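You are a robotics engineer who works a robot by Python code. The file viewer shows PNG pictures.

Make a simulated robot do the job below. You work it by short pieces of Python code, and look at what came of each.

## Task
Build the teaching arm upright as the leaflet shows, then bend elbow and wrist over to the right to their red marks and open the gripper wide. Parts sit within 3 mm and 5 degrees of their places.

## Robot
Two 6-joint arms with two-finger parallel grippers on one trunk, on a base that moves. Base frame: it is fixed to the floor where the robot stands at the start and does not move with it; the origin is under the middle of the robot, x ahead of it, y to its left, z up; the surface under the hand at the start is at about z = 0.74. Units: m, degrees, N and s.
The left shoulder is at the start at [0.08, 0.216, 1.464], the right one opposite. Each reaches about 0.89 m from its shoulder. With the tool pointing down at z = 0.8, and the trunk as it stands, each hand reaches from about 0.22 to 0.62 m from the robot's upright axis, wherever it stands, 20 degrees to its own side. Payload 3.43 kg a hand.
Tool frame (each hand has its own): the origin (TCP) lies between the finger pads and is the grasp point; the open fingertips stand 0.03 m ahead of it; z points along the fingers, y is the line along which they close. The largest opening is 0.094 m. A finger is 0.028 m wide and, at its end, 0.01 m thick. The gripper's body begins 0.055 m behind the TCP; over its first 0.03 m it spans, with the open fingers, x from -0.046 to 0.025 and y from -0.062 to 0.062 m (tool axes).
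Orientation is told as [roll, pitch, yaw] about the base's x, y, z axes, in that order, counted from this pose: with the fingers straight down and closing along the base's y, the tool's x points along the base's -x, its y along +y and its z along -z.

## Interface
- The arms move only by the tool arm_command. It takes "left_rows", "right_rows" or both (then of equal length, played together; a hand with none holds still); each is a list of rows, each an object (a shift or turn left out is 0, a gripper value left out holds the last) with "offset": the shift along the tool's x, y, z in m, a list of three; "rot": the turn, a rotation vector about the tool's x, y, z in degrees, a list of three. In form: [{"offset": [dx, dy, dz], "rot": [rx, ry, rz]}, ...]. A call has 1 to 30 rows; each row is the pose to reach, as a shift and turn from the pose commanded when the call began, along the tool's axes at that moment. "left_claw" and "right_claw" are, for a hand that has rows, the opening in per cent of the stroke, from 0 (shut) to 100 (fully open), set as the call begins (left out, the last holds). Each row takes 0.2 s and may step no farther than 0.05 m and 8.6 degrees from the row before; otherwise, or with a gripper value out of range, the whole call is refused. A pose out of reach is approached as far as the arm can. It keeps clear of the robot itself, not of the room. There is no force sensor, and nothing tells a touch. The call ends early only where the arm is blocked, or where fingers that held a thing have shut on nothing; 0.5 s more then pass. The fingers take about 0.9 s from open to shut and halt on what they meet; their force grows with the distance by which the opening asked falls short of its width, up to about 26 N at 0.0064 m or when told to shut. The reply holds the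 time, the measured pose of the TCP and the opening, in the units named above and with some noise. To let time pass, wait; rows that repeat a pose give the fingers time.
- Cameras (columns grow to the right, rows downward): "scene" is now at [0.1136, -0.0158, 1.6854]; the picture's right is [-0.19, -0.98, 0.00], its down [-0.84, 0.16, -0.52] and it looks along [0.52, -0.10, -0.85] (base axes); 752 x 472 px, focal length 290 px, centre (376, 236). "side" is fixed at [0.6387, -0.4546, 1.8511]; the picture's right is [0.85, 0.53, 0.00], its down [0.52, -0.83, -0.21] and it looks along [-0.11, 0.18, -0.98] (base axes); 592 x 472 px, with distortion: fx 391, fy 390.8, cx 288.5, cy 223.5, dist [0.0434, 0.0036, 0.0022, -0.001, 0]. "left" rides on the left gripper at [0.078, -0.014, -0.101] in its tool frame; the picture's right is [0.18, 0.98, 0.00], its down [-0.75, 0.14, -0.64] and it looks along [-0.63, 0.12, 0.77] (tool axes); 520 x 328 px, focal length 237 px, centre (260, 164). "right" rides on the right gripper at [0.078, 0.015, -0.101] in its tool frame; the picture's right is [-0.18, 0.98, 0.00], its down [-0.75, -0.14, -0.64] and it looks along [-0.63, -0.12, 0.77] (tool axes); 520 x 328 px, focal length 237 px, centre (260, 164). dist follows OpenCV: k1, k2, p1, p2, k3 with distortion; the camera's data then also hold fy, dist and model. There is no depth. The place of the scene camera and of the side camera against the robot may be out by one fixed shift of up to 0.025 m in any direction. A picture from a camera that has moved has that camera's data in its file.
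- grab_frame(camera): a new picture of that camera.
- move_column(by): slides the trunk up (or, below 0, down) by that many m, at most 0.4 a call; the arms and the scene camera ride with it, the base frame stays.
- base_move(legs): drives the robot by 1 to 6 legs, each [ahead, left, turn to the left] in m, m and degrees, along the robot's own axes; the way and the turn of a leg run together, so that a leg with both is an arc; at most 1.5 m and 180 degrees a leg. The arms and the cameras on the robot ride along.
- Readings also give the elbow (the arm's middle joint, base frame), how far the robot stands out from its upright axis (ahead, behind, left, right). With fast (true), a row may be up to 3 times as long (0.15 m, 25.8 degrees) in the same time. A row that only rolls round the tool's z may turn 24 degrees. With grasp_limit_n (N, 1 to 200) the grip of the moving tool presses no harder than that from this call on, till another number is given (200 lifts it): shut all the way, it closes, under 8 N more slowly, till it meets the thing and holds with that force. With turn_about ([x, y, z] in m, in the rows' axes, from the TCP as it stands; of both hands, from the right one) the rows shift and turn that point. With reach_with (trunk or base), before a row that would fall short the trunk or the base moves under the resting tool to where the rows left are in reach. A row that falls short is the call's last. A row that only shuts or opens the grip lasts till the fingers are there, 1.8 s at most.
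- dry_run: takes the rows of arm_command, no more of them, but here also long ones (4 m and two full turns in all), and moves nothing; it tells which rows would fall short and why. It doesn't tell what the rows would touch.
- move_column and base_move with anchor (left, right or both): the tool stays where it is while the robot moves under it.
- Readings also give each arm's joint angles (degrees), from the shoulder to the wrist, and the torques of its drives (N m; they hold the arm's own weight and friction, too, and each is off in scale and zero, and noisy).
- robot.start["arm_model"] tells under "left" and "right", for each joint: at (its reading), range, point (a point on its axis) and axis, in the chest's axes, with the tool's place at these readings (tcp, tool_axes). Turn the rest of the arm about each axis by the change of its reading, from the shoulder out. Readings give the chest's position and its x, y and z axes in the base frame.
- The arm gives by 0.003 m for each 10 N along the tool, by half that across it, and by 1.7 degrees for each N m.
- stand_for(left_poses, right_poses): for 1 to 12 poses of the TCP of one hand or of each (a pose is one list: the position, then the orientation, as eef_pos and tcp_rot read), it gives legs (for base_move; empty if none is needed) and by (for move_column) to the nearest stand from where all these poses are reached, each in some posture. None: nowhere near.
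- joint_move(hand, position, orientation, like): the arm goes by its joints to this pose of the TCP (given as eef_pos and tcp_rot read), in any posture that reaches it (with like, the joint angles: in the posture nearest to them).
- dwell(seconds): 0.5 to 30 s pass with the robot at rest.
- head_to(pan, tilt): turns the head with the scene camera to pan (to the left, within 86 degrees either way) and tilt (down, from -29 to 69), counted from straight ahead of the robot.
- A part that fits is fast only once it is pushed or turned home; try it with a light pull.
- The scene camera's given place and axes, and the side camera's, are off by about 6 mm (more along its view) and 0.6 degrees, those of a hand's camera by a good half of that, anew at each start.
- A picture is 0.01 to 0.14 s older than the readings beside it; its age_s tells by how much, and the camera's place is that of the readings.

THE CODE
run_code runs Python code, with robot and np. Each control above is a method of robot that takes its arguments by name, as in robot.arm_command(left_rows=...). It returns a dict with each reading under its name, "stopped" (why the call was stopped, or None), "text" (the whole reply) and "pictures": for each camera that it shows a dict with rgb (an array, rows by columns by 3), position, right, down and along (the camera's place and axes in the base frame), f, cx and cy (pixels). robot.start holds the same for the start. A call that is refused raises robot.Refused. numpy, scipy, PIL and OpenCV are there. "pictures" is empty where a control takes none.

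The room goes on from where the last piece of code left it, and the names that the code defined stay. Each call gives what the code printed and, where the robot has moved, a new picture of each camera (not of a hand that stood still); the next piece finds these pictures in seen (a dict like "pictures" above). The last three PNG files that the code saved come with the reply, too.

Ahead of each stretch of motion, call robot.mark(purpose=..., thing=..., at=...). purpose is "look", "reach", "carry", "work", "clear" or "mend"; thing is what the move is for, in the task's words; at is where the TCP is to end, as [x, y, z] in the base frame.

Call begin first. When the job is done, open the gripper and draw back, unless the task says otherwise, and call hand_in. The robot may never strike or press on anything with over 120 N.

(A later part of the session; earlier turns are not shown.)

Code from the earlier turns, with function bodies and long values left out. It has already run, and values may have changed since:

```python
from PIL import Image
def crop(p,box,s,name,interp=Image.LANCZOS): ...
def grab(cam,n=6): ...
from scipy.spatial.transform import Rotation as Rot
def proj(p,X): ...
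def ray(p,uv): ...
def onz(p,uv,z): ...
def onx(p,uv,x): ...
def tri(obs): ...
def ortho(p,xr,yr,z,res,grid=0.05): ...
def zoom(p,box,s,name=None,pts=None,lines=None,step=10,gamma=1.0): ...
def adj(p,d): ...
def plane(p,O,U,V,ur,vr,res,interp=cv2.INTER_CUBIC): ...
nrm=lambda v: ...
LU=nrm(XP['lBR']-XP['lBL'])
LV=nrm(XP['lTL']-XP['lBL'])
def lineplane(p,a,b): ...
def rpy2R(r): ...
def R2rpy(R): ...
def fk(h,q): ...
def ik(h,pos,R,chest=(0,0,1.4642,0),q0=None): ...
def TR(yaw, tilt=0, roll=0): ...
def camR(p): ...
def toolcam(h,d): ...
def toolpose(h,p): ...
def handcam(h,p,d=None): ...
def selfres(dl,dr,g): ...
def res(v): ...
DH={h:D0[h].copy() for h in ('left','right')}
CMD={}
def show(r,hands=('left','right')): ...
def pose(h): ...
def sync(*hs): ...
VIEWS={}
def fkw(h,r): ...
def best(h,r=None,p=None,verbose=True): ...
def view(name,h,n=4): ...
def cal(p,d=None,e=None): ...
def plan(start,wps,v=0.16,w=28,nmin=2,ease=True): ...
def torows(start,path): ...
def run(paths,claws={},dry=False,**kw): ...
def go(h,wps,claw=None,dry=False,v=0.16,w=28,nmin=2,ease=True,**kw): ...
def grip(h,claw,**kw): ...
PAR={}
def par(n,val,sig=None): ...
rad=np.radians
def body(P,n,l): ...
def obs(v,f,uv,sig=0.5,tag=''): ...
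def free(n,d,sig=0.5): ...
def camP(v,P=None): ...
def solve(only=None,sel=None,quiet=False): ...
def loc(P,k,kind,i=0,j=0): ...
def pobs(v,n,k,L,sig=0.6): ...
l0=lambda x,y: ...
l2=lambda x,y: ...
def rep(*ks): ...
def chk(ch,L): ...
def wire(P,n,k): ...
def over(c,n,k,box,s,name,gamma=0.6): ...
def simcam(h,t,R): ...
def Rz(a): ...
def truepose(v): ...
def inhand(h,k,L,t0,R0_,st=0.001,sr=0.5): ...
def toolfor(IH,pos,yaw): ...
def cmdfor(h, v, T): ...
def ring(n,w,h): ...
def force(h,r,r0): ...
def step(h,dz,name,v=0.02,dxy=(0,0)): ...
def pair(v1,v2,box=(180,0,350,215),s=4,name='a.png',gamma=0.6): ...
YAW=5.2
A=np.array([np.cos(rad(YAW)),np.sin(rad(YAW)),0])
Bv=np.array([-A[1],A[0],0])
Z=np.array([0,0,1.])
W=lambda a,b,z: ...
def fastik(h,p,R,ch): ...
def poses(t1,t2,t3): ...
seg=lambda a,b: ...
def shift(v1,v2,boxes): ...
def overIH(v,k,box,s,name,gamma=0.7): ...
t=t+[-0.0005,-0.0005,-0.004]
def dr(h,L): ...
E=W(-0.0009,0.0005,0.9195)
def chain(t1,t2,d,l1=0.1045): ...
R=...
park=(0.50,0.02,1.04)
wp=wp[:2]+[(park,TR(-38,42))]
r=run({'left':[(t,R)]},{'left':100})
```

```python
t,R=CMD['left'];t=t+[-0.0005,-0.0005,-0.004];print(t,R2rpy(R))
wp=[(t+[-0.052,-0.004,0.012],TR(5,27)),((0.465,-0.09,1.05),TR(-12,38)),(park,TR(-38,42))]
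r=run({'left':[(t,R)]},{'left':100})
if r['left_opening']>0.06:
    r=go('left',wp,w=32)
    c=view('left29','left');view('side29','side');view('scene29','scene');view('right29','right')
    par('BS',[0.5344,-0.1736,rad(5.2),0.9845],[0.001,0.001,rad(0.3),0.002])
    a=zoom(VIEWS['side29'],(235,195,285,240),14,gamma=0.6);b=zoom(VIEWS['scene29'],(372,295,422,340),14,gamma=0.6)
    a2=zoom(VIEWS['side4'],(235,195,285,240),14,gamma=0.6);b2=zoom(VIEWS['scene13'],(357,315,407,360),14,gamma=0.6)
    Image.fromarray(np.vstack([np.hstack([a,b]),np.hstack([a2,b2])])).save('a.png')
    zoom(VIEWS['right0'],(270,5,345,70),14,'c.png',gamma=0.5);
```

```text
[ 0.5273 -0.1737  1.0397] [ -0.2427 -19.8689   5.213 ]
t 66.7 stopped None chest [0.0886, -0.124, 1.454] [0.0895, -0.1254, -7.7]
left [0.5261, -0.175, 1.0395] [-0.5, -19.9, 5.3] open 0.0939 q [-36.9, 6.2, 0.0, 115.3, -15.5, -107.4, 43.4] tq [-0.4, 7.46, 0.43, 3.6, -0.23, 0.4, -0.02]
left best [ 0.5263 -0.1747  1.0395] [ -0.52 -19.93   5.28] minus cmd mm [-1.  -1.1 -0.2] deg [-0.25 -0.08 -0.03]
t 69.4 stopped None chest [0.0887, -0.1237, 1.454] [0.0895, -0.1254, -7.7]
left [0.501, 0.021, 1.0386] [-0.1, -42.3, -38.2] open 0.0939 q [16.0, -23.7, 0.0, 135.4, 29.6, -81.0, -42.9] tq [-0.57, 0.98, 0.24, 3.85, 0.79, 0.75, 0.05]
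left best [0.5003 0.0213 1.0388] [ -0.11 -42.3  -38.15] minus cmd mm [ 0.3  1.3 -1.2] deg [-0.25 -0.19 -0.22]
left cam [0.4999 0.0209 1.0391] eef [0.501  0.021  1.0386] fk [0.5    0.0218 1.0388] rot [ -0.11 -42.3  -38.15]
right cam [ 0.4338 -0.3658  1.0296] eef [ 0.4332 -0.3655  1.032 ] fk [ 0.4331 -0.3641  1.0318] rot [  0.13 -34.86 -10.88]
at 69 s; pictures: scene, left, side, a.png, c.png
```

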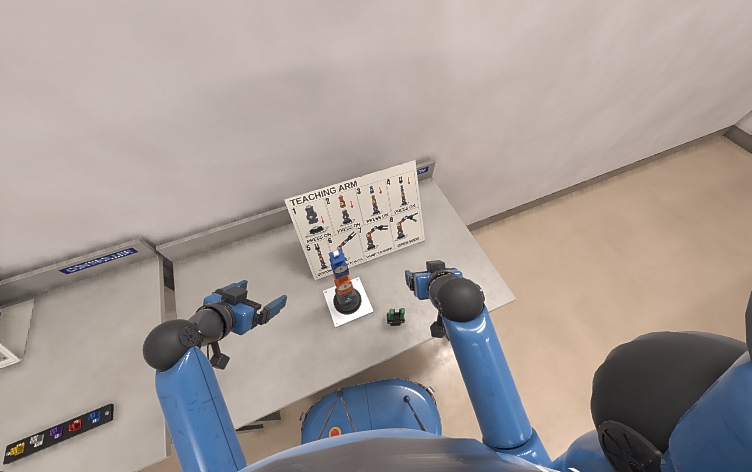

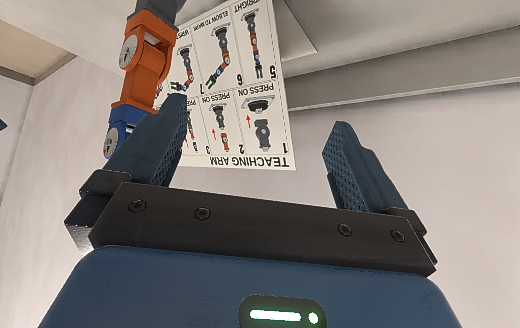

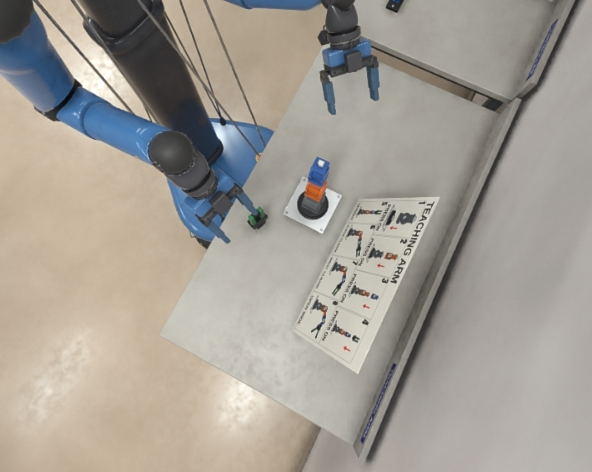

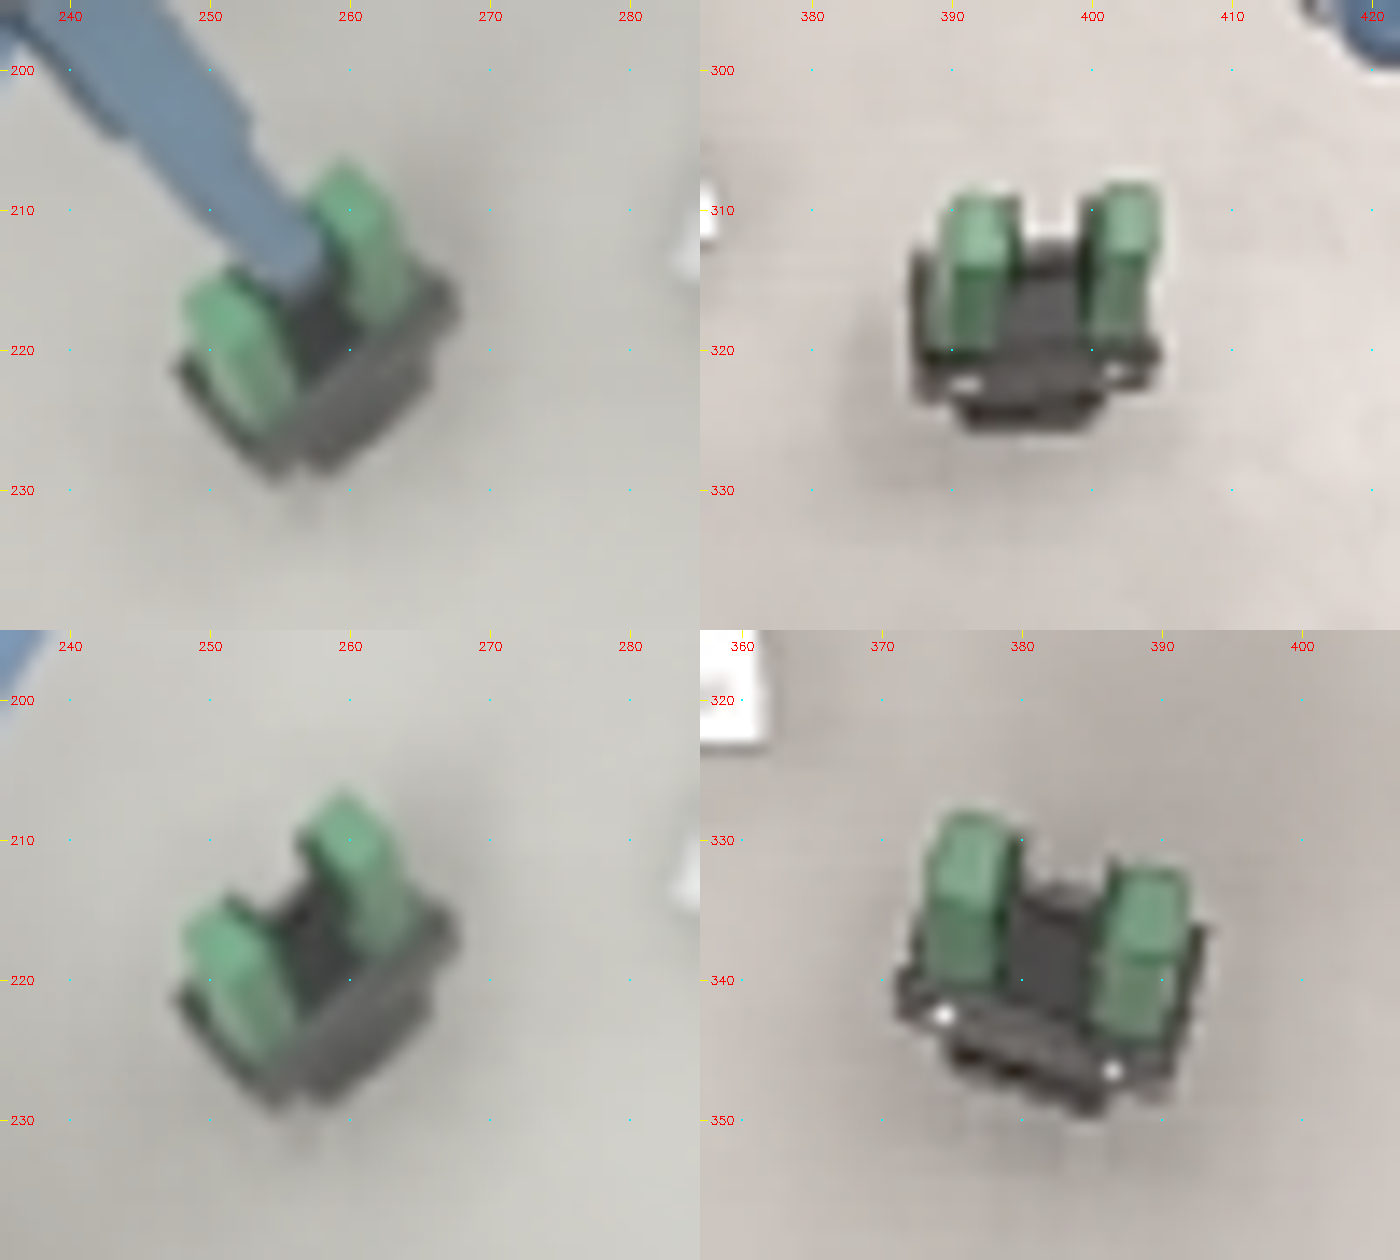

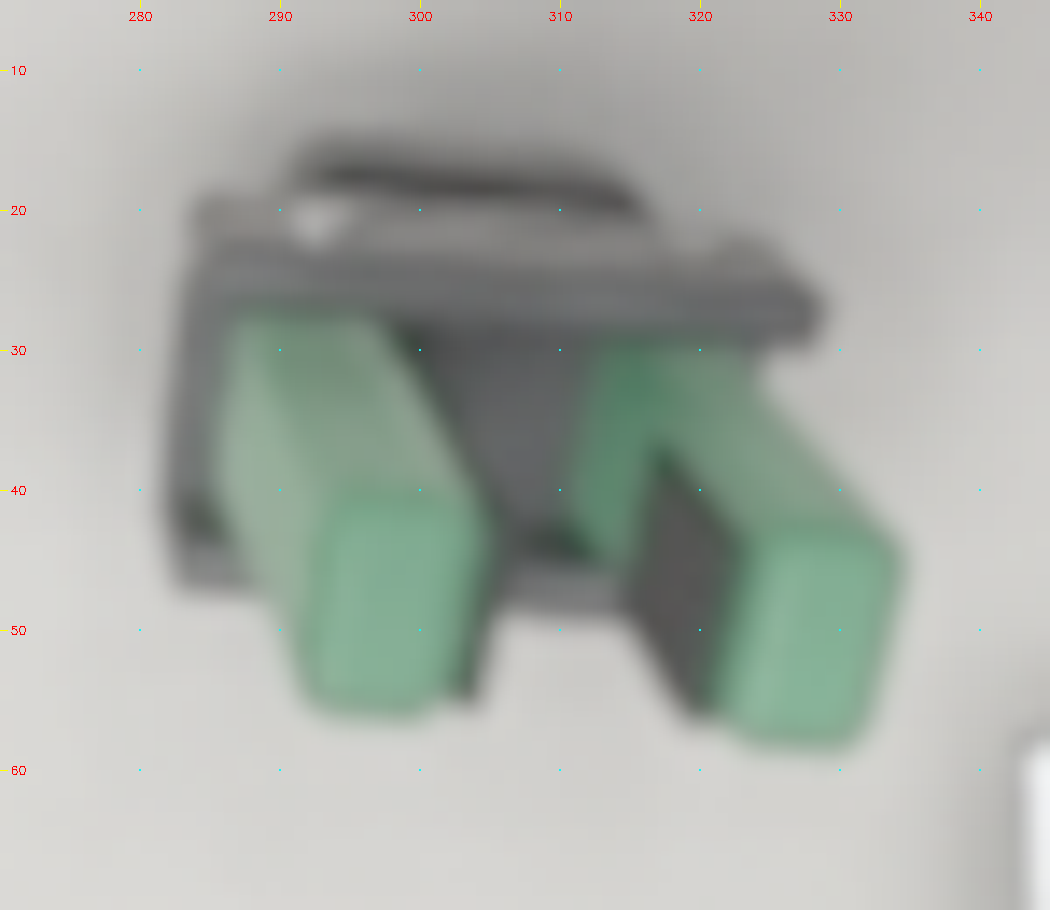

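```python
par('T',[0.428,-0.30,rad(-11)]);par('dT',[0.0155,0.10,0.017,0.035],0.006)  # jaw b, top h, pin a, pin h
def tobs(v,n,L,sig=0.5):
    for kind,j,uv in L:
        obs(v,lambda P,kind=kind,j=j:body(P,n,(0,j*P['dT'][0],P['dT'][1]) if kind=='jaw' else (-P['dT'][2],j*P['dT'][0],P['dT'][3])),uv,sig,kind)
tobs('side4','T',[('jaw',1,(259.7,209.4)),('jaw',-1,(251.1,217.6))])
tobs('scene13','T',[('jaw',1,(376.5,331.2)),('jaw',-1,(389,335)),('pin',1,(374.4,342.4)),('pin',-1,(386.5,346.4))])
tobs('scene29','T',[('jaw',1,(391.7,311.2)),('jaw',-1,(402.5,310.6)),('pin',1,(391,322.5)),('pin',-1,(401.6,321.5))])
tobs('right0','T',[('jaw',1,(327.7,50.4)),('jaw',-1,(297.5,48.5)),('pin',-1,(292.7,21))])
solve();rep('T','dT','zt','c_right','c_left','OS','BS')
c=camP('right0')
for uv in [(283.5,23),(329.3,26),(282,47.5)]: print(Rz(-PAR['T'][2])@(onz(c,uv,0.785)-body(PAR,'T',(0,0,0))))
c=camP('left29');zoom(c,(85,0,200,170),6,'a.png',gamma=0.7,lines=list(proj(c,wire(PAR,'OS','O')[0]))+list(proj(c,wire(PAR,'BS','B')[0])),pts=proj(c,[wire(PAR,'OS','O')[1][0],wire(PAR,'BS','B')[1][0]]))
Image.fromarray(np.vstack([plane(camP(v),PAR['lBL'],LU,LV,(0.08,0.425),(0.03,0.15),0.00025) for v in ('left16','left17')])).save('b.png')
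```

```text
rms 0.541593708680357
  outlier right8 peg0c [340.3  27. ] [ 0.3 -1.1]
T [  0.4275  -0.3006 -14.1563]
dT [0.0158 0.1019 0.0138 0.0356]
zt [0.7394]
c_right [ 0.0015 -0.0014  0.002   0.3045 -0.0313  0.3503]
c_left [ 0.0029 -0.001  -0.0058 -0.0104  0.083   0.0348]
OS [ 0.5344 -0.1736  5.2103  0.875 ]
BS [ 0.5344 -0.1736  5.2     0.9845]
[-0.0127 -0.0276  0.0456]
[-0.0128  0.0265  0.0456]
[ 0.0137 -0.0263  0.0456]
at 69 s; pictures: a.png, b.png
```

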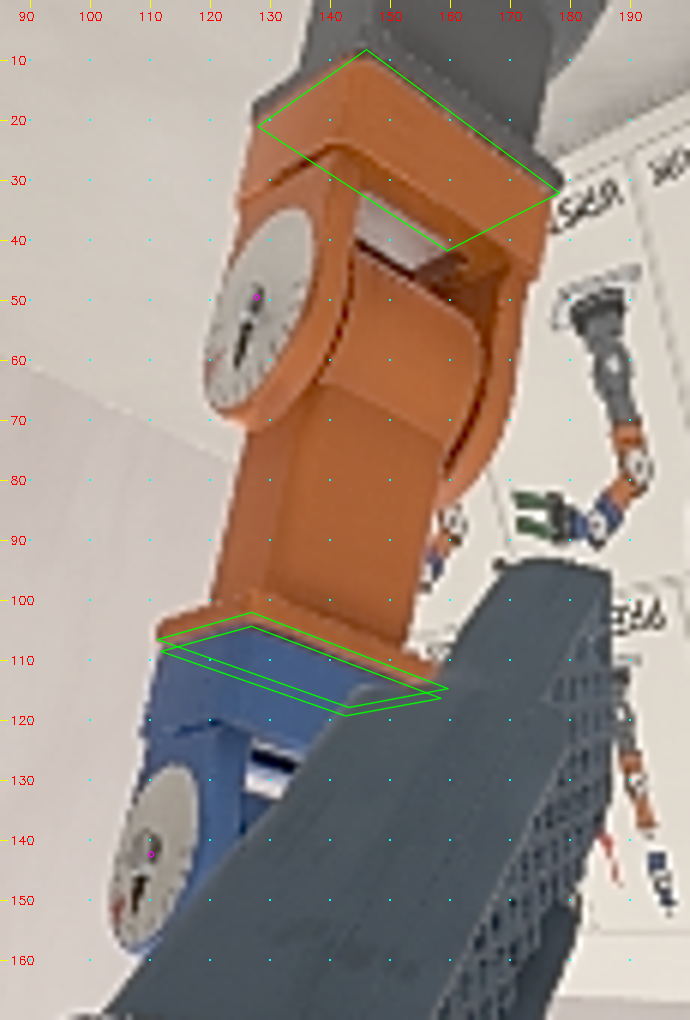

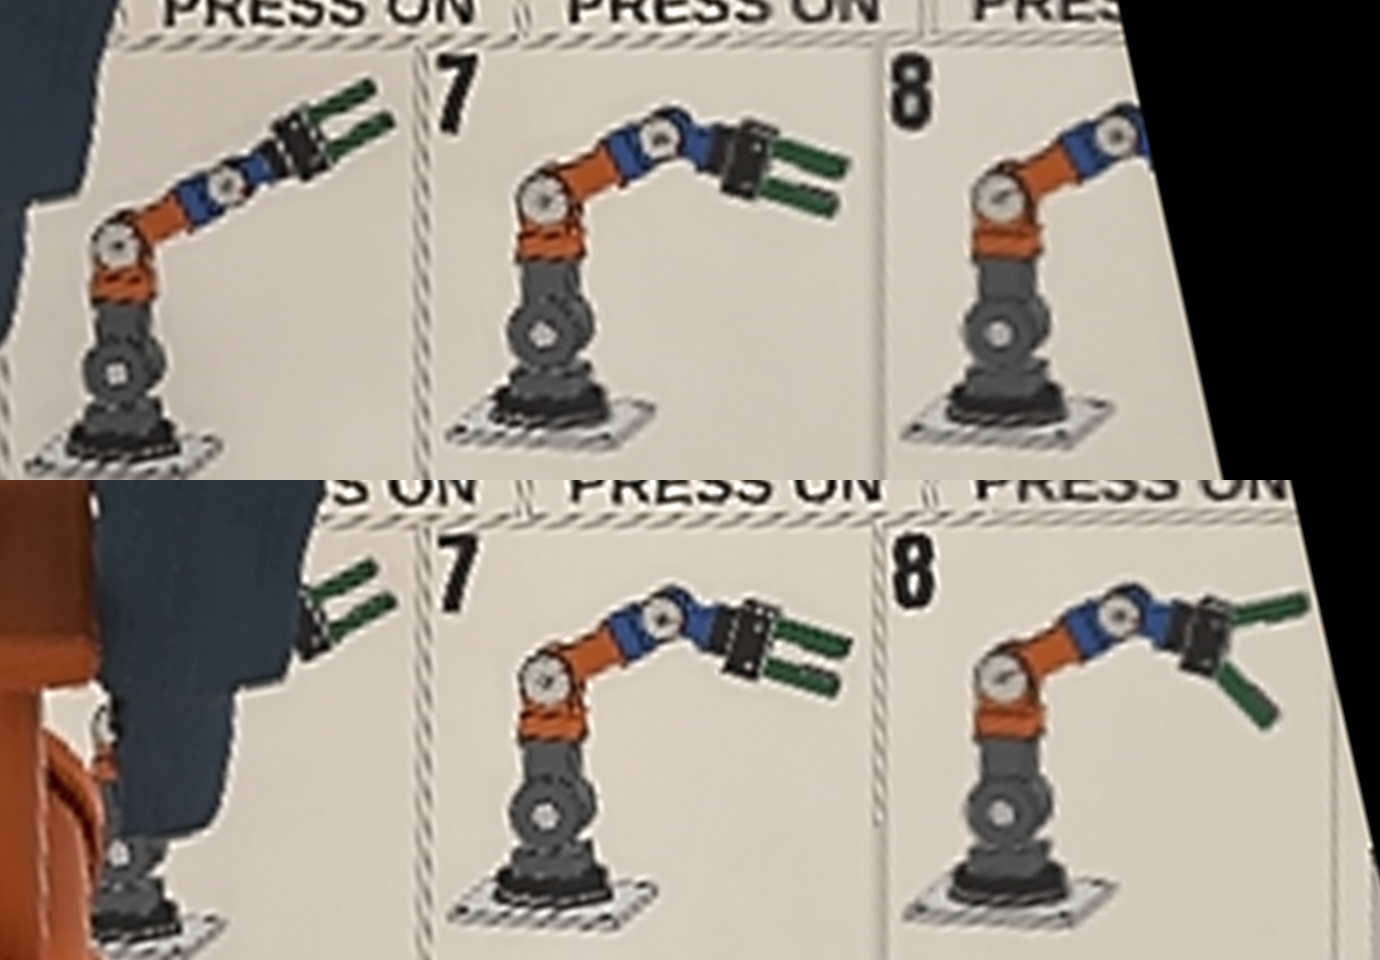

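```python
CMD['right']=VIEWS['right29']['T']
yt=np.degrees(PAR['T'][2]);Rt=TR(yt,35);palm=body(PAR,'T',(0,0,0.033));gT=palm-0.016*Rt[:,2]
pre=gT+np.array([0,0,0.035])-0.025*Rt[:,2]
wp=[((0.415,-0.305,0.90),Rt),(pre,Rt)]
print(gT,pre)
ok=dr('right',wp+[(gT,Rt),(gT+[0,0,0.06],Rt),((0.47,-0.29,1.05),TR(-4,35)),(W(-0.01,-0.05,1.14),TR(YAW,35)),(W(-0.01,0,1.13),TR(YAW,35)),(W(-0.01,0,1.10),TR(YAW,35))])
if ok:
    robot.mark(purpose='reach',thing='gripper of the teaching arm',at=[float(x) for x in gT])
    r=go('right',wp,claw=88)
    c=view('right30','right')
    def tpts(P,n): d=P['dT'];return np.array([body(P,n,l) for l in [(0,d[0],d[1]),(0,-d[0],d[1]),(-d[2],d[0],d[3]),(-d[2],-d[0],d[3])]])
    zoom(c,(180,20,350,215),6,'a.png',gamma=0.5,pts=proj(c,tpts(PAR,'T')));
```

```text
[ 0.4186 -0.2984  0.7855] [ 0.4047 -0.2949  0.841 ]
every row is in reach
t 71.5 stopped None chest [0.0887, -0.1239, 1.454] [0.0894, -0.1254, -7.7]
right [0.4032, -0.2949, 0.84] [0.0, -35.0, -14.1] open 0.0832 q [-36.5, -26.8, 0.0, 104.2, -28.8, -53.8, 55.1] tq [0.78, 0.44, -0.06, 7.57, -0.36, 0.28, -0.14]
right best [ 0.4035 -0.295   0.8402] [  0.07 -35.   -14.09] minus cmd mm [-1.2 -0.1 -0.7] deg [ 0.06 -0.01  0.11]
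right cam [ 0.4044 -0.2956  0.8398] eef [ 0.4032 -0.2949  0.84  ] fk [ 0.403  -0.2944  0.8409] rot [  0.07 -35.   -14.09]
at 72 s; pictures: scene, right, side, a.png
```

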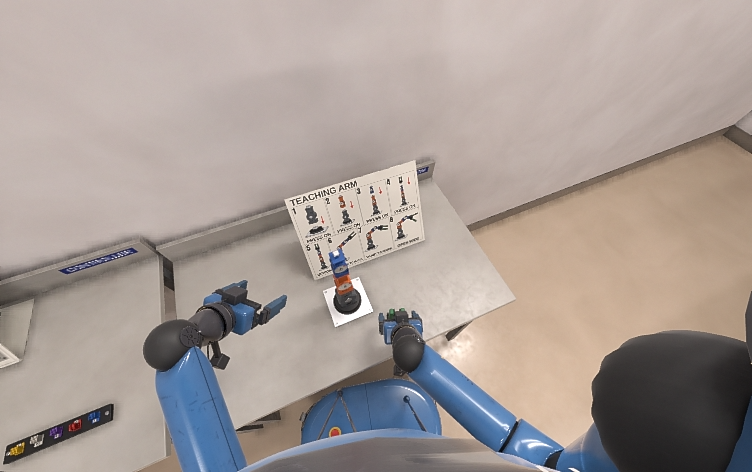

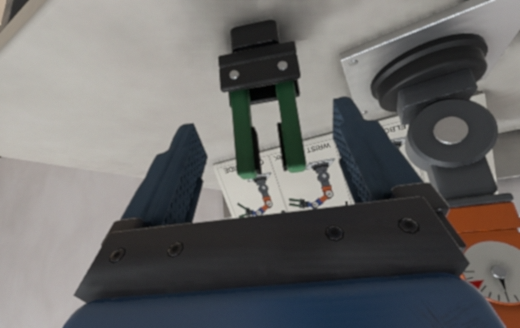

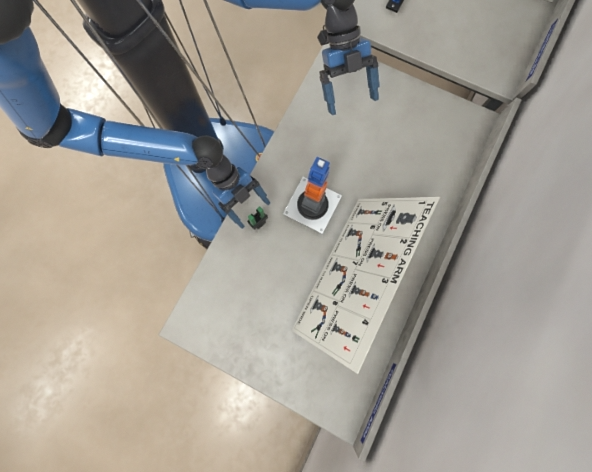

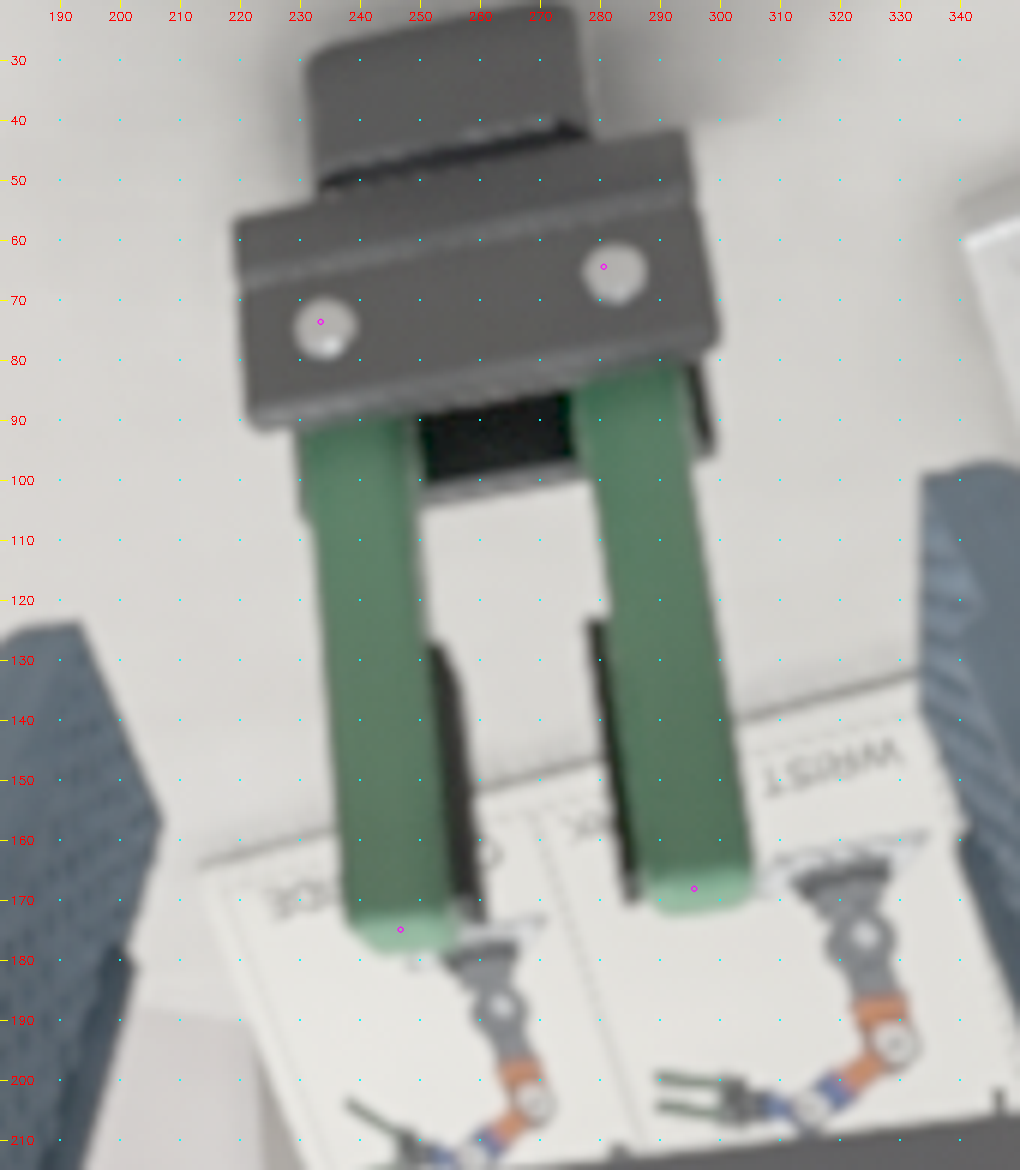

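```python
tobs('right30','T',[('jaw',1,(296.7,168.5)),('jaw',-1,(247.5,175.3)),('pin',1,(282.4,65.3)),('pin',-1,(234.3,74.3))])
par('dU',[0.026,0.0135,0.046,0.022,0.015],0.004)
def uloc(P,kind,i,j):
    d=P['dU'];return {'top':(i*d[1],j*d[0],d[2]),'low':(i*d[1],j*d[0],d[3]),'blk':(i*d[4],j*d[4],0)}[kind]
def uobs(v,n,L,sig=0.6):
    for kind,i,j,uv in L: obs(v,lambda P,kind=kind,i=i,j=j:body(P,n,uloc(P,kind,i,j)),uv,sig,kind)
uobs('right30','T',[('top',-1,-1,(221.3,90.8)),('top',-1,1,(300.3,76.8)),('top',1,-1,(230,107.5)),('top',1,1,(299,96)),('low',-1,-1,(218.7,56)),('low',-1,1,(294,41)),('blk',-1,-1,(230.5,28.3)),('blk',-1,1,(275.8,18.8))])
uobs('right0','T',[('top',-1,-1,(283.5,22.7)),('top',-1,1,(329.5,25.6)),('top',1,-1,(282,47.5))])
obs('right30',lambda P:body(P,'plate',(-P['dplate'][0],-P['dplate'][0],0)),(340.5,60),0.7,'pNR')
solve();rep('T','dT','dU','c_right','e_right30')
yt=np.degrees(PAR['T'][2]);Rt=TR(yt,35);palm=body(PAR,'T',(0,0,0.034));gT=palm-0.015*Rt[:,2]
ct=cmdfor('right','right30',(gT,Rt))
r=go('right',[ct],v=0.08)
c=view('right31','right');t,R=truepose('right31');print('palm in tool',R.T@(palm-t))
def uw(P,n): return np.array([[body(P,n,uloc(P,k,i,j)) for i,j in [(-1,-1),(-1,1),(1,1),(1,-1),(-1,-1)]] for k in ('top','low','blk')])
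zoom(c,(180,50,350,215),6,'a.png',gamma=0.5,pts=proj(c,tpts(PAR,'T')),lines=proj(c,uw(PAR,'T')));
```

```text
rms 0.5815066445278437
  outlier right0 top [282.   47.5] [ 0.1 -1.5]
T [  0.4278  -0.3005 -14.7408]
dT [0.0159 0.102  0.0138 0.0358]
dU [0.0263 0.0124 0.0452 0.0178 0.0158]
c_right [ 0.0015 -0.0014  0.0018  0.3072 -0.0499  0.3367]
e_right30 [-0.0003 -0.0002 -0.     -0.0178  0.0036  0.0079]
t 73.8 stopped None chest [0.0887, -0.1239, 1.454] [0.0894, -0.1254, -7.7]
right [0.4206, -0.2971, 0.7885] [0.2, -34.8, -14.6] open 0.0832 q [-33.4, -21.3, 0.0, 90.5, -31.1, -45.5, 57.6] tq [0.16, 2.44, -0.02, 6.97, -0.39, 0.16, -0.09]
right best [ 0.4209 -0.2977  0.7882] [  0.16 -34.89 -14.63] minus cmd mm [-0.1  0.3  1.5] deg [0.19 0.06 0.32]
right cam [ 0.4217 -0.299   0.7882] eef [ 0.4206 -0.2971  0.7885] fk [ 0.4203 -0.297   0.7878] rot [  0.16 -34.89 -14.63]
palm in tool [ 0.0023 -0.001   0.0161]
at 74 s; pictures: scene, right, side, a.png
```

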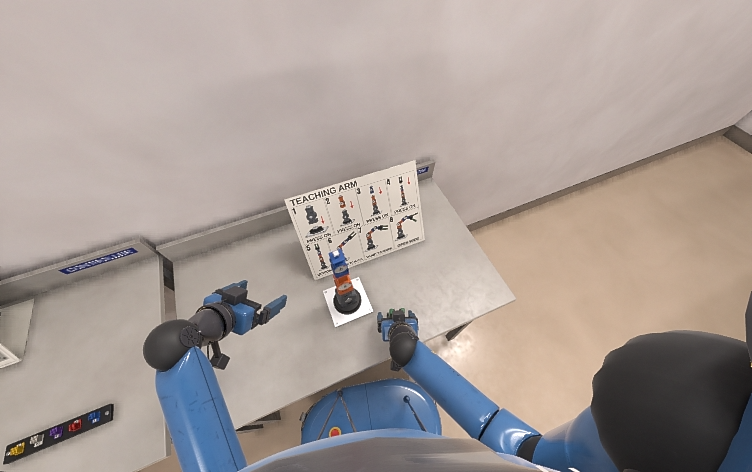

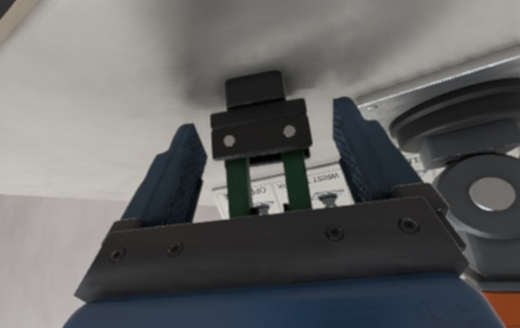

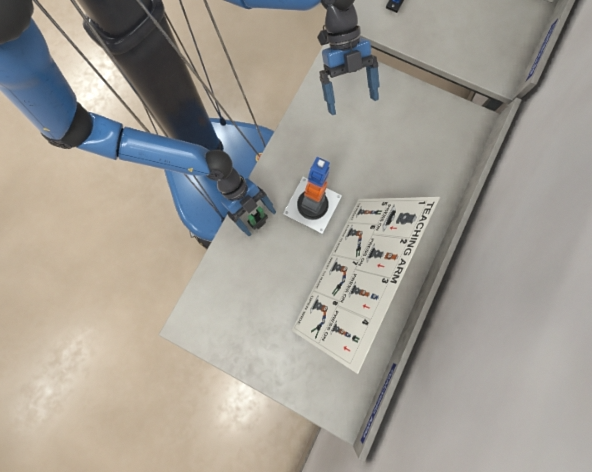

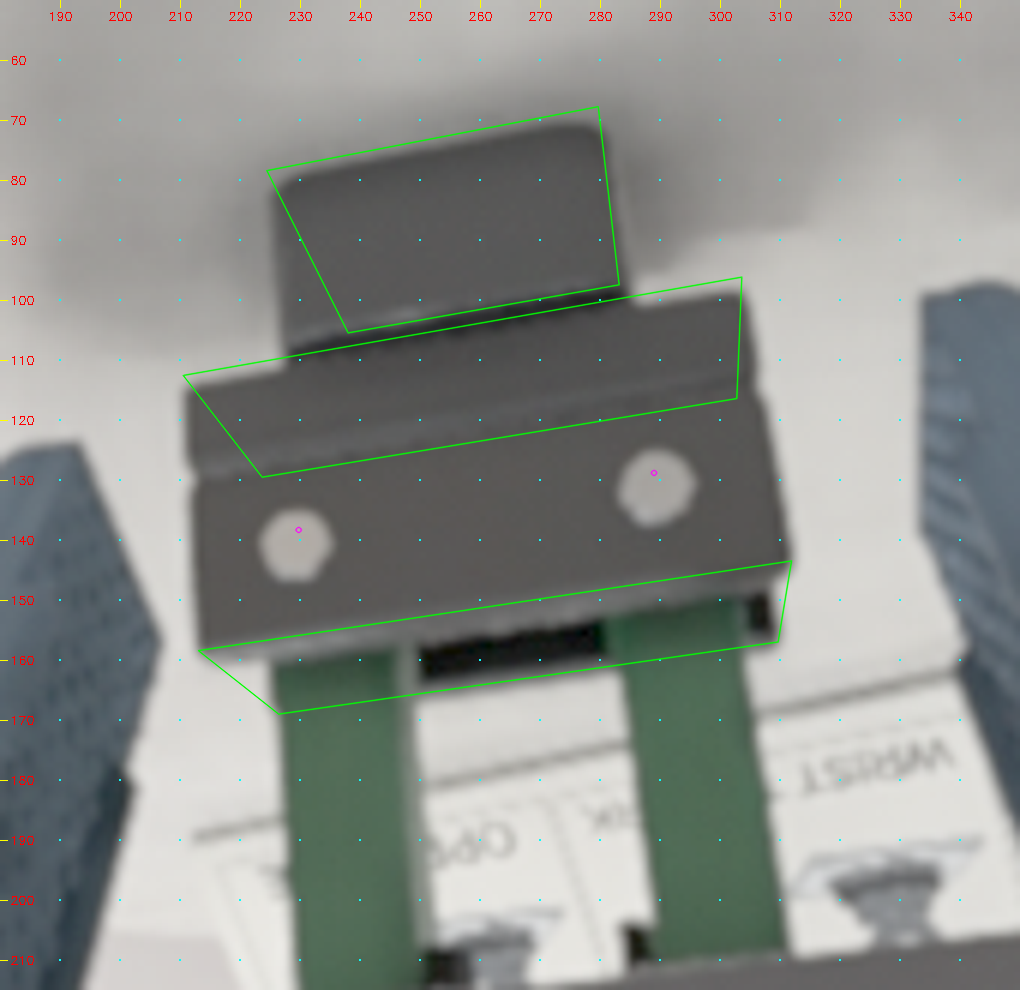

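```python
tobs('right31','T',[('pin',1,(289.4,131.1)),('pin',-1,(229.3,140.8))])
uobs('right31','T',[('top',-1,-1,(213,160)),('top',-1,1,(312.2,145.2)),('top',1,1,(309.7,157)),('low',-1,-1,(210.5,114.3)),('low',-1,1,(304,98)),('blk',-1,-1,(225,80.3)),('blk',-1,1,(279.5,69.3))])
solve();rep('T','dT','dU','c_right','e_right31','e_right30')
t,R=truepose('right31');palm=body(PAR,'T',(0,0,0.034));dy=(R.T@(palm-t))[1];print(R.T@(palm-t))
IH=(R.T@(body(PAR,'T',(0,0,0))-t)-[0,dy,0],R.T@Rz(PAR['T'][2]))
r=run({'right':[(CMD['right'][0]+R[:,1]*dy,CMD['right'][1])]*3},{'right':0})
c=view('right32','right')
def overT(v,box,s,name,gamma=0.5):
    tc=toolcam('right',DH['right']);P=dict(PAR);P['_']=np.zeros(4);f=lambda X:proj(tc,X@IH[1].T+IH[0])
    return zoom(VIEWS[v],box,s,name,pts=f(tpts(P,'_')),lines=f(uw(P,'_')),gamma=gamma)
overT('right32',(180,50,350,215),6,'a.png');
```

```text
rms 0.5863283065131907
  outlier right0 top [282.   47.5] [ 0.  -1.6]
T [  0.4278  -0.3005 -14.6619]
dT [0.016  0.1019 0.0141 0.0363]
dU [0.0263 0.0123 0.0451 0.0179 0.0157]
c_right [ 0.0016 -0.0014  0.0019  0.305  -0.073   0.3345]
e_right31 [-0.0001  0.0001 -0.0006  0.0024 -0.004  -0.001 ]
e_right30 [-0.0002 -0.0003  0.0002 -0.0209  0.0031  0.0106]
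[ 0.0017 -0.001   0.0156]
t 75.1 stopped None chest [0.0886, -0.1239, 1.454] [0.0894, -0.1254, -7.7]
right [0.4196, -0.2979, 0.7876] [0.2, -34.8, -14.6] open 0.0536 q [-33.2, -21.4, 0.0, 90.6, -31.0, -45.3, 57.5] tq [0.26, 1.97, 0.0, 6.56, -0.29, 0.22, -0.09]
right best [ 0.42   -0.2982  0.7875] [  0.26 -34.92 -14.73] minus cmd mm [-0.7  0.7  0.9] deg [0.27 0.01 0.28]
right cam [ 0.4203 -0.2992  0.7869] eef [ 0.4196 -0.2979  0.7876] fk [ 0.4203 -0.2976  0.7881] rot [  0.26 -34.92 -14.73]
at 75 s; pictures: scene, right, side, a.png
```

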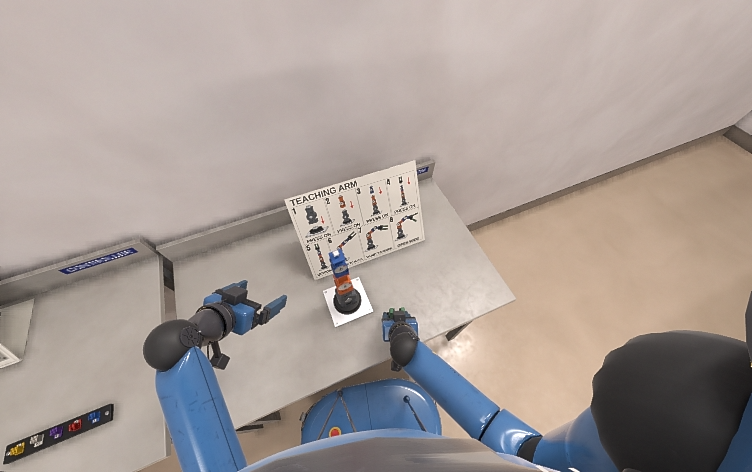

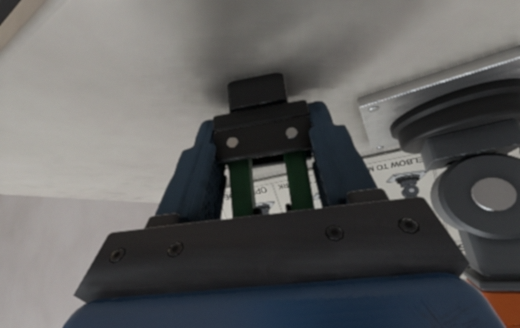

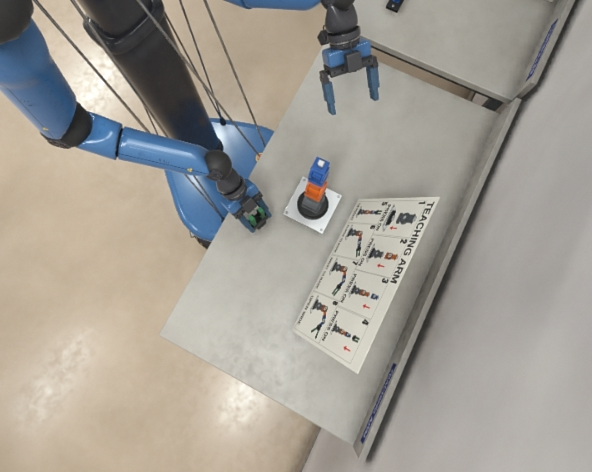

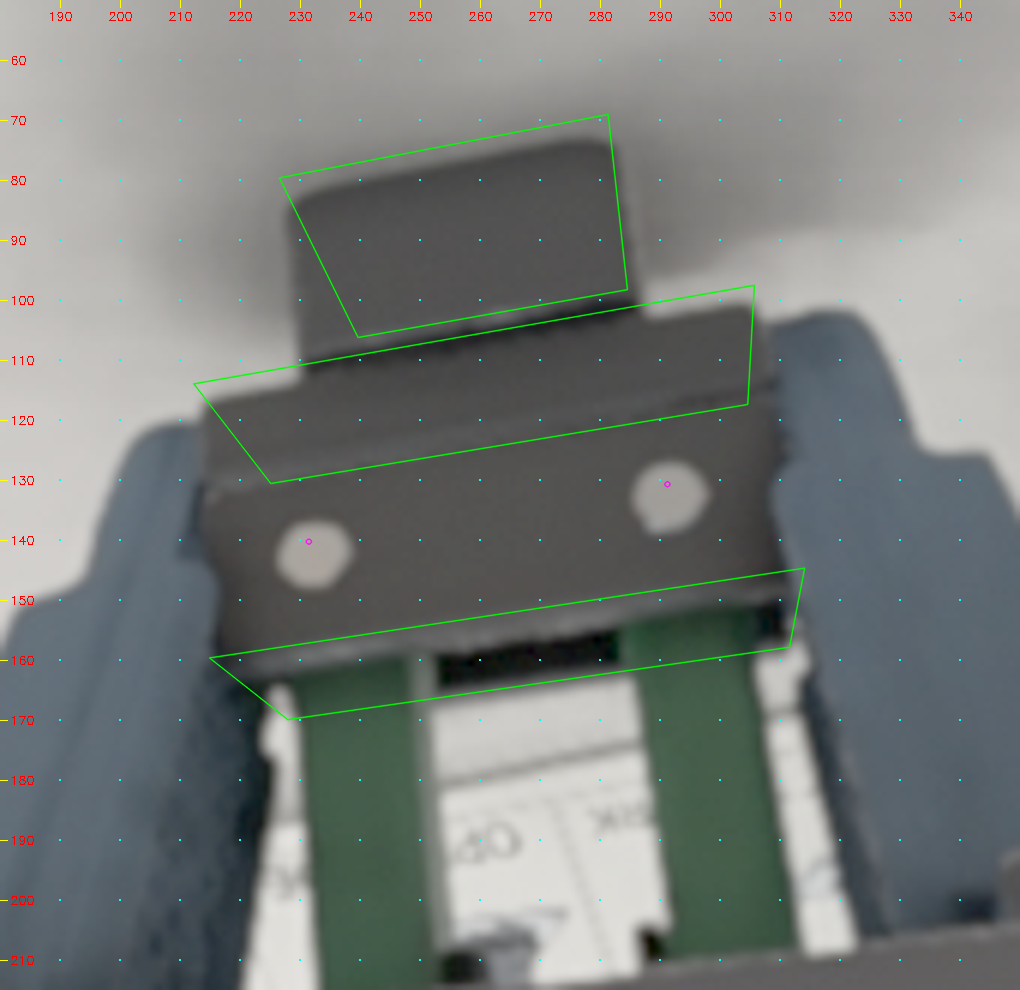

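```python
t,R=CMD['right']
wp=[(t+[0,0,0.06],R),((0.475,-0.29,1.05),TR(-4,35)),(W(-0.014,-0.06,1.14),TR(3,35)),(W(-0.009,0,1.146),TR(YAW,35))]
r=go('right',wp,dry=True)
if 'every row' in r['text']:
    robot.mark(purpose='carry',thing='gripper of the teaching arm',at=[0.526,-0.174,1.11])
    r=go('right',wp)
    c=view('right33','right');view('side33','side');view('left33','left')
    a=over(c,'BS','B',(195,0,325,190),6,None,0.7);b=overT('right33',(195,0,325,190),6,None)
    Image.fromarray(np.hstack([a,b])).save('a.png')
```

```text
17 rows every row is in reach
t 79.0 stopped None chest [0.0889, -0.124, 1.454] [0.0894, -0.1254, -7.7]
right [0.5277, -0.1721, 1.1471] [-0.1, -35.1, 5.1] open 0.0536 q [-39.1, 7.1, 0.0, 132.1, -15.2, -106.4, 17.4] tq [0.82, 9.86, -0.06, 6.52, -0.08, 0.64, -0.13]
right best [ 0.5274 -0.1728  1.1469] [  0.03 -35.06   5.18] minus cmd mm [1.  2.  0.9] deg [ 0.03 -0.06 -0.  ]
right cam [ 0.5278 -0.1734  1.1459] eef [ 0.5277 -0.1721  1.1471] fk [ 0.5266 -0.1729  1.1476] rot [  0.03 -35.06   5.18]
left cam [0.4997 0.021  1.0374] eef [0.5011 0.0207 1.0385] fk [0.4998 0.0216 1.0388] rot [ -0.02 -42.19 -38.08]
at 79 s; pictures: scene, right, side, a.png
```

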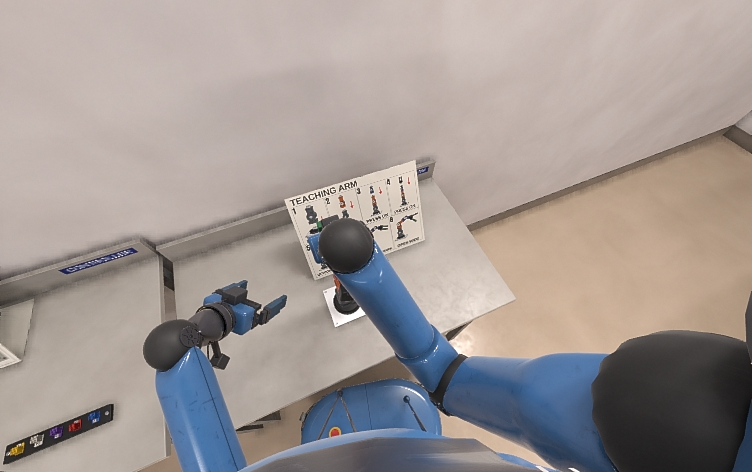

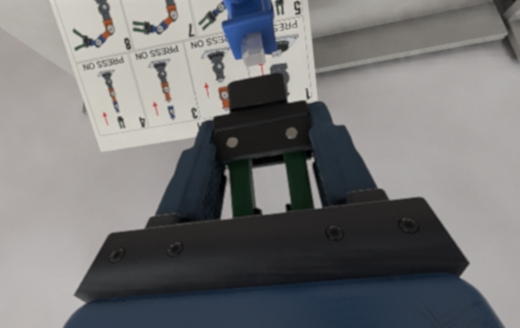

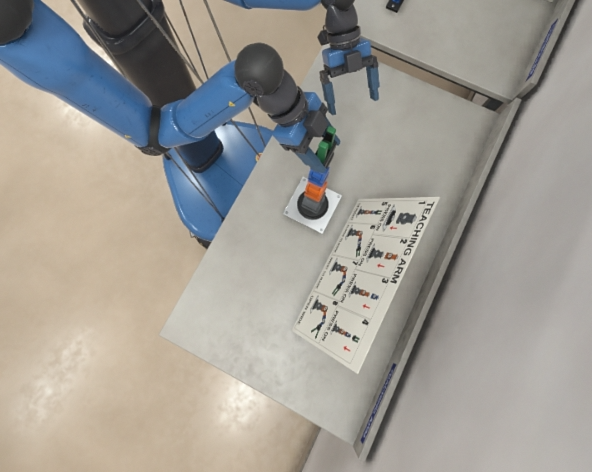

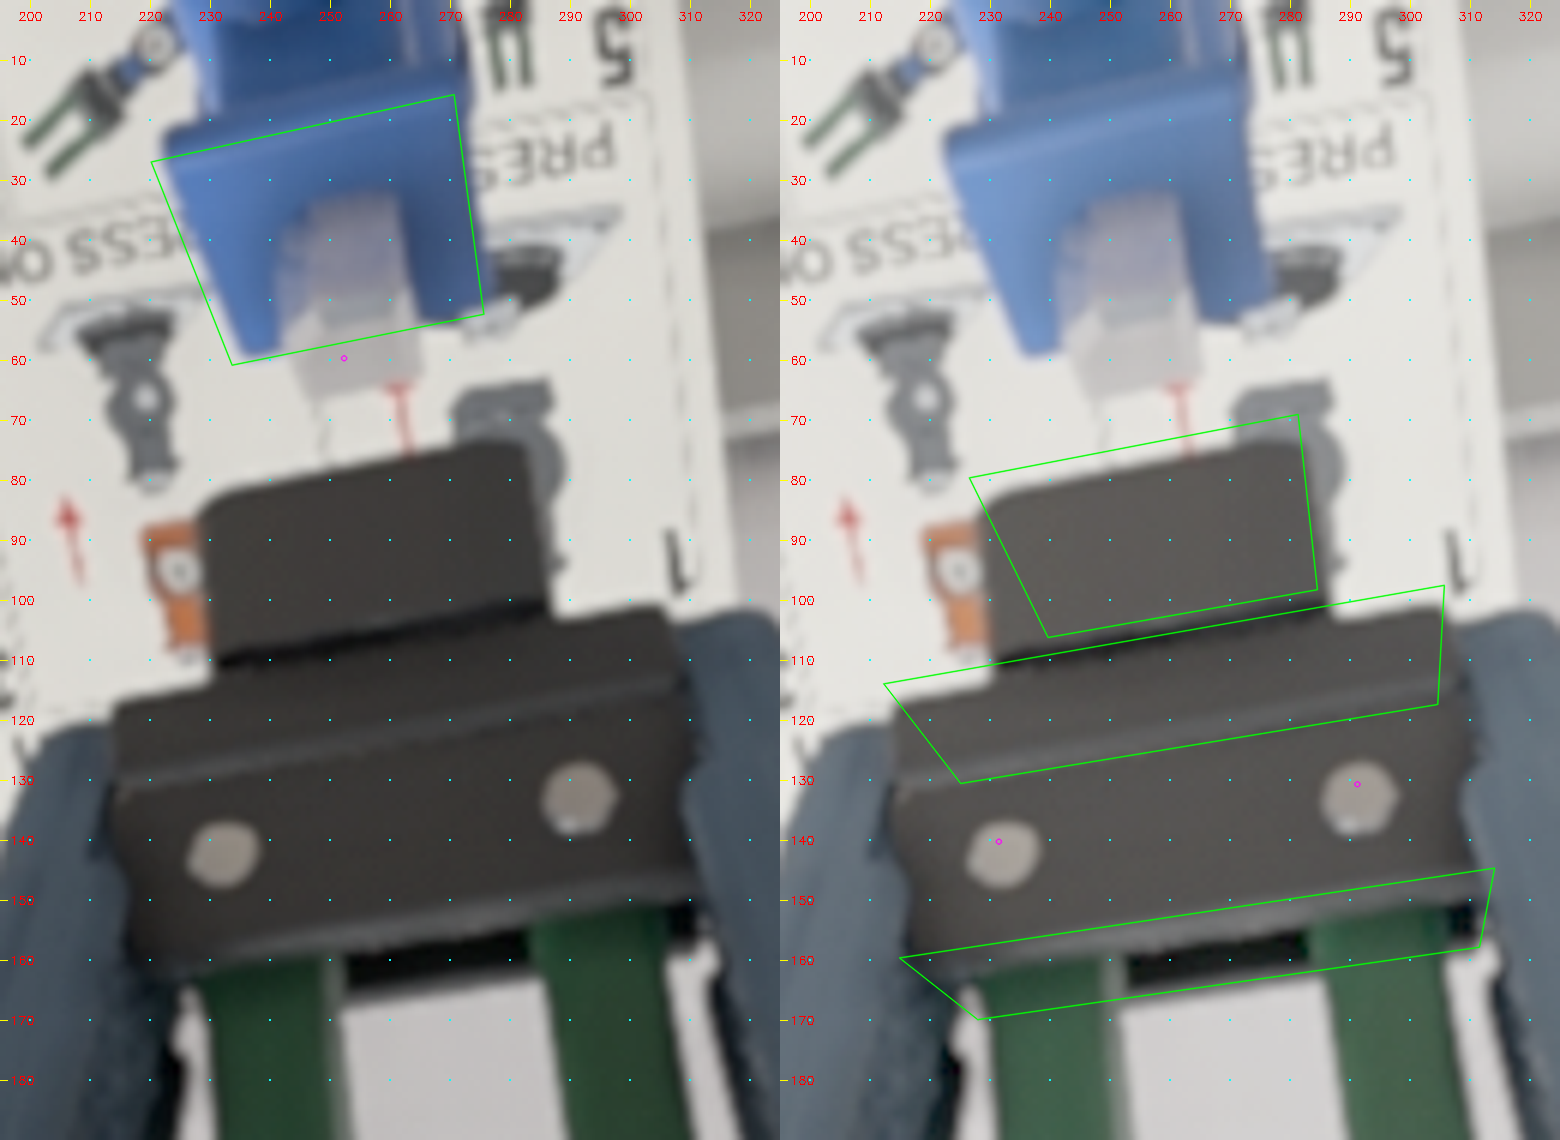

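```python
pobs('right33','BS','B',[('fl',-1,-1,(221.7,26.3)),('fl',-1,1,(272.5,15.3)),('fl',1,1,(277.3,52)),('fl',1,-1,(235.2,60.2)),('peg',0,0,(254,59.3))],0.5)
pobs('left29','BS','B',[('hub',0,0,(109.5,141.8))],0.5);pobs('left29','OS','O',[('hub',0,0,(127.3,50))],0.5)
solve(only=['BS','e_right33','e_left29','OS']);rep('BS','OS','e_right33')
d=PAR['dT']
IH=inhand('right','T',[((-d[2],d[0],d[3]),0,0,(291.6,132.9)),((-d[2],-d[0],d[3]),0,0,(232.2,142.4))]+[(uloc(PAR,k,i,j),0,0,uv) for k,i,j,uv in [('low',-1,-1,(213.3,116.8)),('low',-1,1,(306.5,100.3)),('blk',-1,-1,(227.7,82.6)),('blk',-1,1,(282.2,72)),('top',-1,-1,(215.5,161.8))]],*IH,st=0.0007,sr=0.4)
bs=PAR['BS'];ztop=bs[3]+PAR['dB'][2];zseat=bs[3]+PAR['dB'][1];print(ztop,zseat)
T=toolfor(IH,(bs[0],bs[1],ztop+0.004),bs[2]);ct=cmdfor('right','right33',T);print(T[0],ct[0],R2rpy(ct[1]))
r=go('right',[ct],v=0.04)
c=view('right34','right');t,R=truepose('right34');print('bottom',t+R@IH[0],Rot.from_matrix(R@IH[1]).as_euler('xyz',degrees=True))
a=over(c,'BS','B',(205,0,315,130),7,None,0.7);b=overT('right34',(205,0,315,130),7,None)
Image.fromarray(np.hstack([a,b])).save('a.png')
c=view('side34','side');over(c,'BS','B',(295,120,350,200),12,'b.png',0.6);
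```

```text
rms 0.5788387742158313
  outlier right0 top [282.   47.5] [ 0.  -1.6]
BS [ 0.5338 -0.1728  5.2034  0.9845]
OS [ 0.5344 -0.1736  5.2287  0.8754]
e_right33 [-0.0001 -0.0003 -0.0001 -0.0086  0.0016 -0.0002]
in-hand change [-0.0013  0.0001 -0.0004] [-0.1009 -0.2889 -0.0006] res [ 0.2  0.3  0.1  0.2 -0.1 -0.5 -0.2 -0.1 -0.2 -0.4 -0.2 -0.2  0.2  0.1]
1.0771210499107315 1.0622195598002677
[ 0.5256 -0.1738  1.1278] [ 0.5247 -0.1755  1.1271] [  0.0492 -34.5474   5.2457]
t 80.0 stopped None chest [0.0889, -0.1239, 1.454] [0.0894, -0.1254, -7.7]
right [0.5256, -0.174, 1.1275] [0.3, -34.5, 5.1] open 0.0536 q [-38.9, 4.7, 0.0, 130.5, -14.6, -103.1, 18.5] tq [0.11, 9.78, -0.01, 6.71, -0.21, 0.58, -0.08]
right best [ 0.5256 -0.1743  1.1266] [  0.23 -34.44   5.06] minus cmd mm [ 0.9  1.1 -0.5] deg [ 0.14  0.12 -0.09]
right cam [ 0.5262 -0.175   1.1261] eef [ 0.5256 -0.174   1.1275] fk [ 0.525  -0.1741  1.1262] rot [  0.23 -34.44   5.06]
bottom [ 0.5337 -0.1733  1.0799] [0.1358 0.1632 5.1222]
at 80 s; pictures: scene, right, side, a.png, b.png
```

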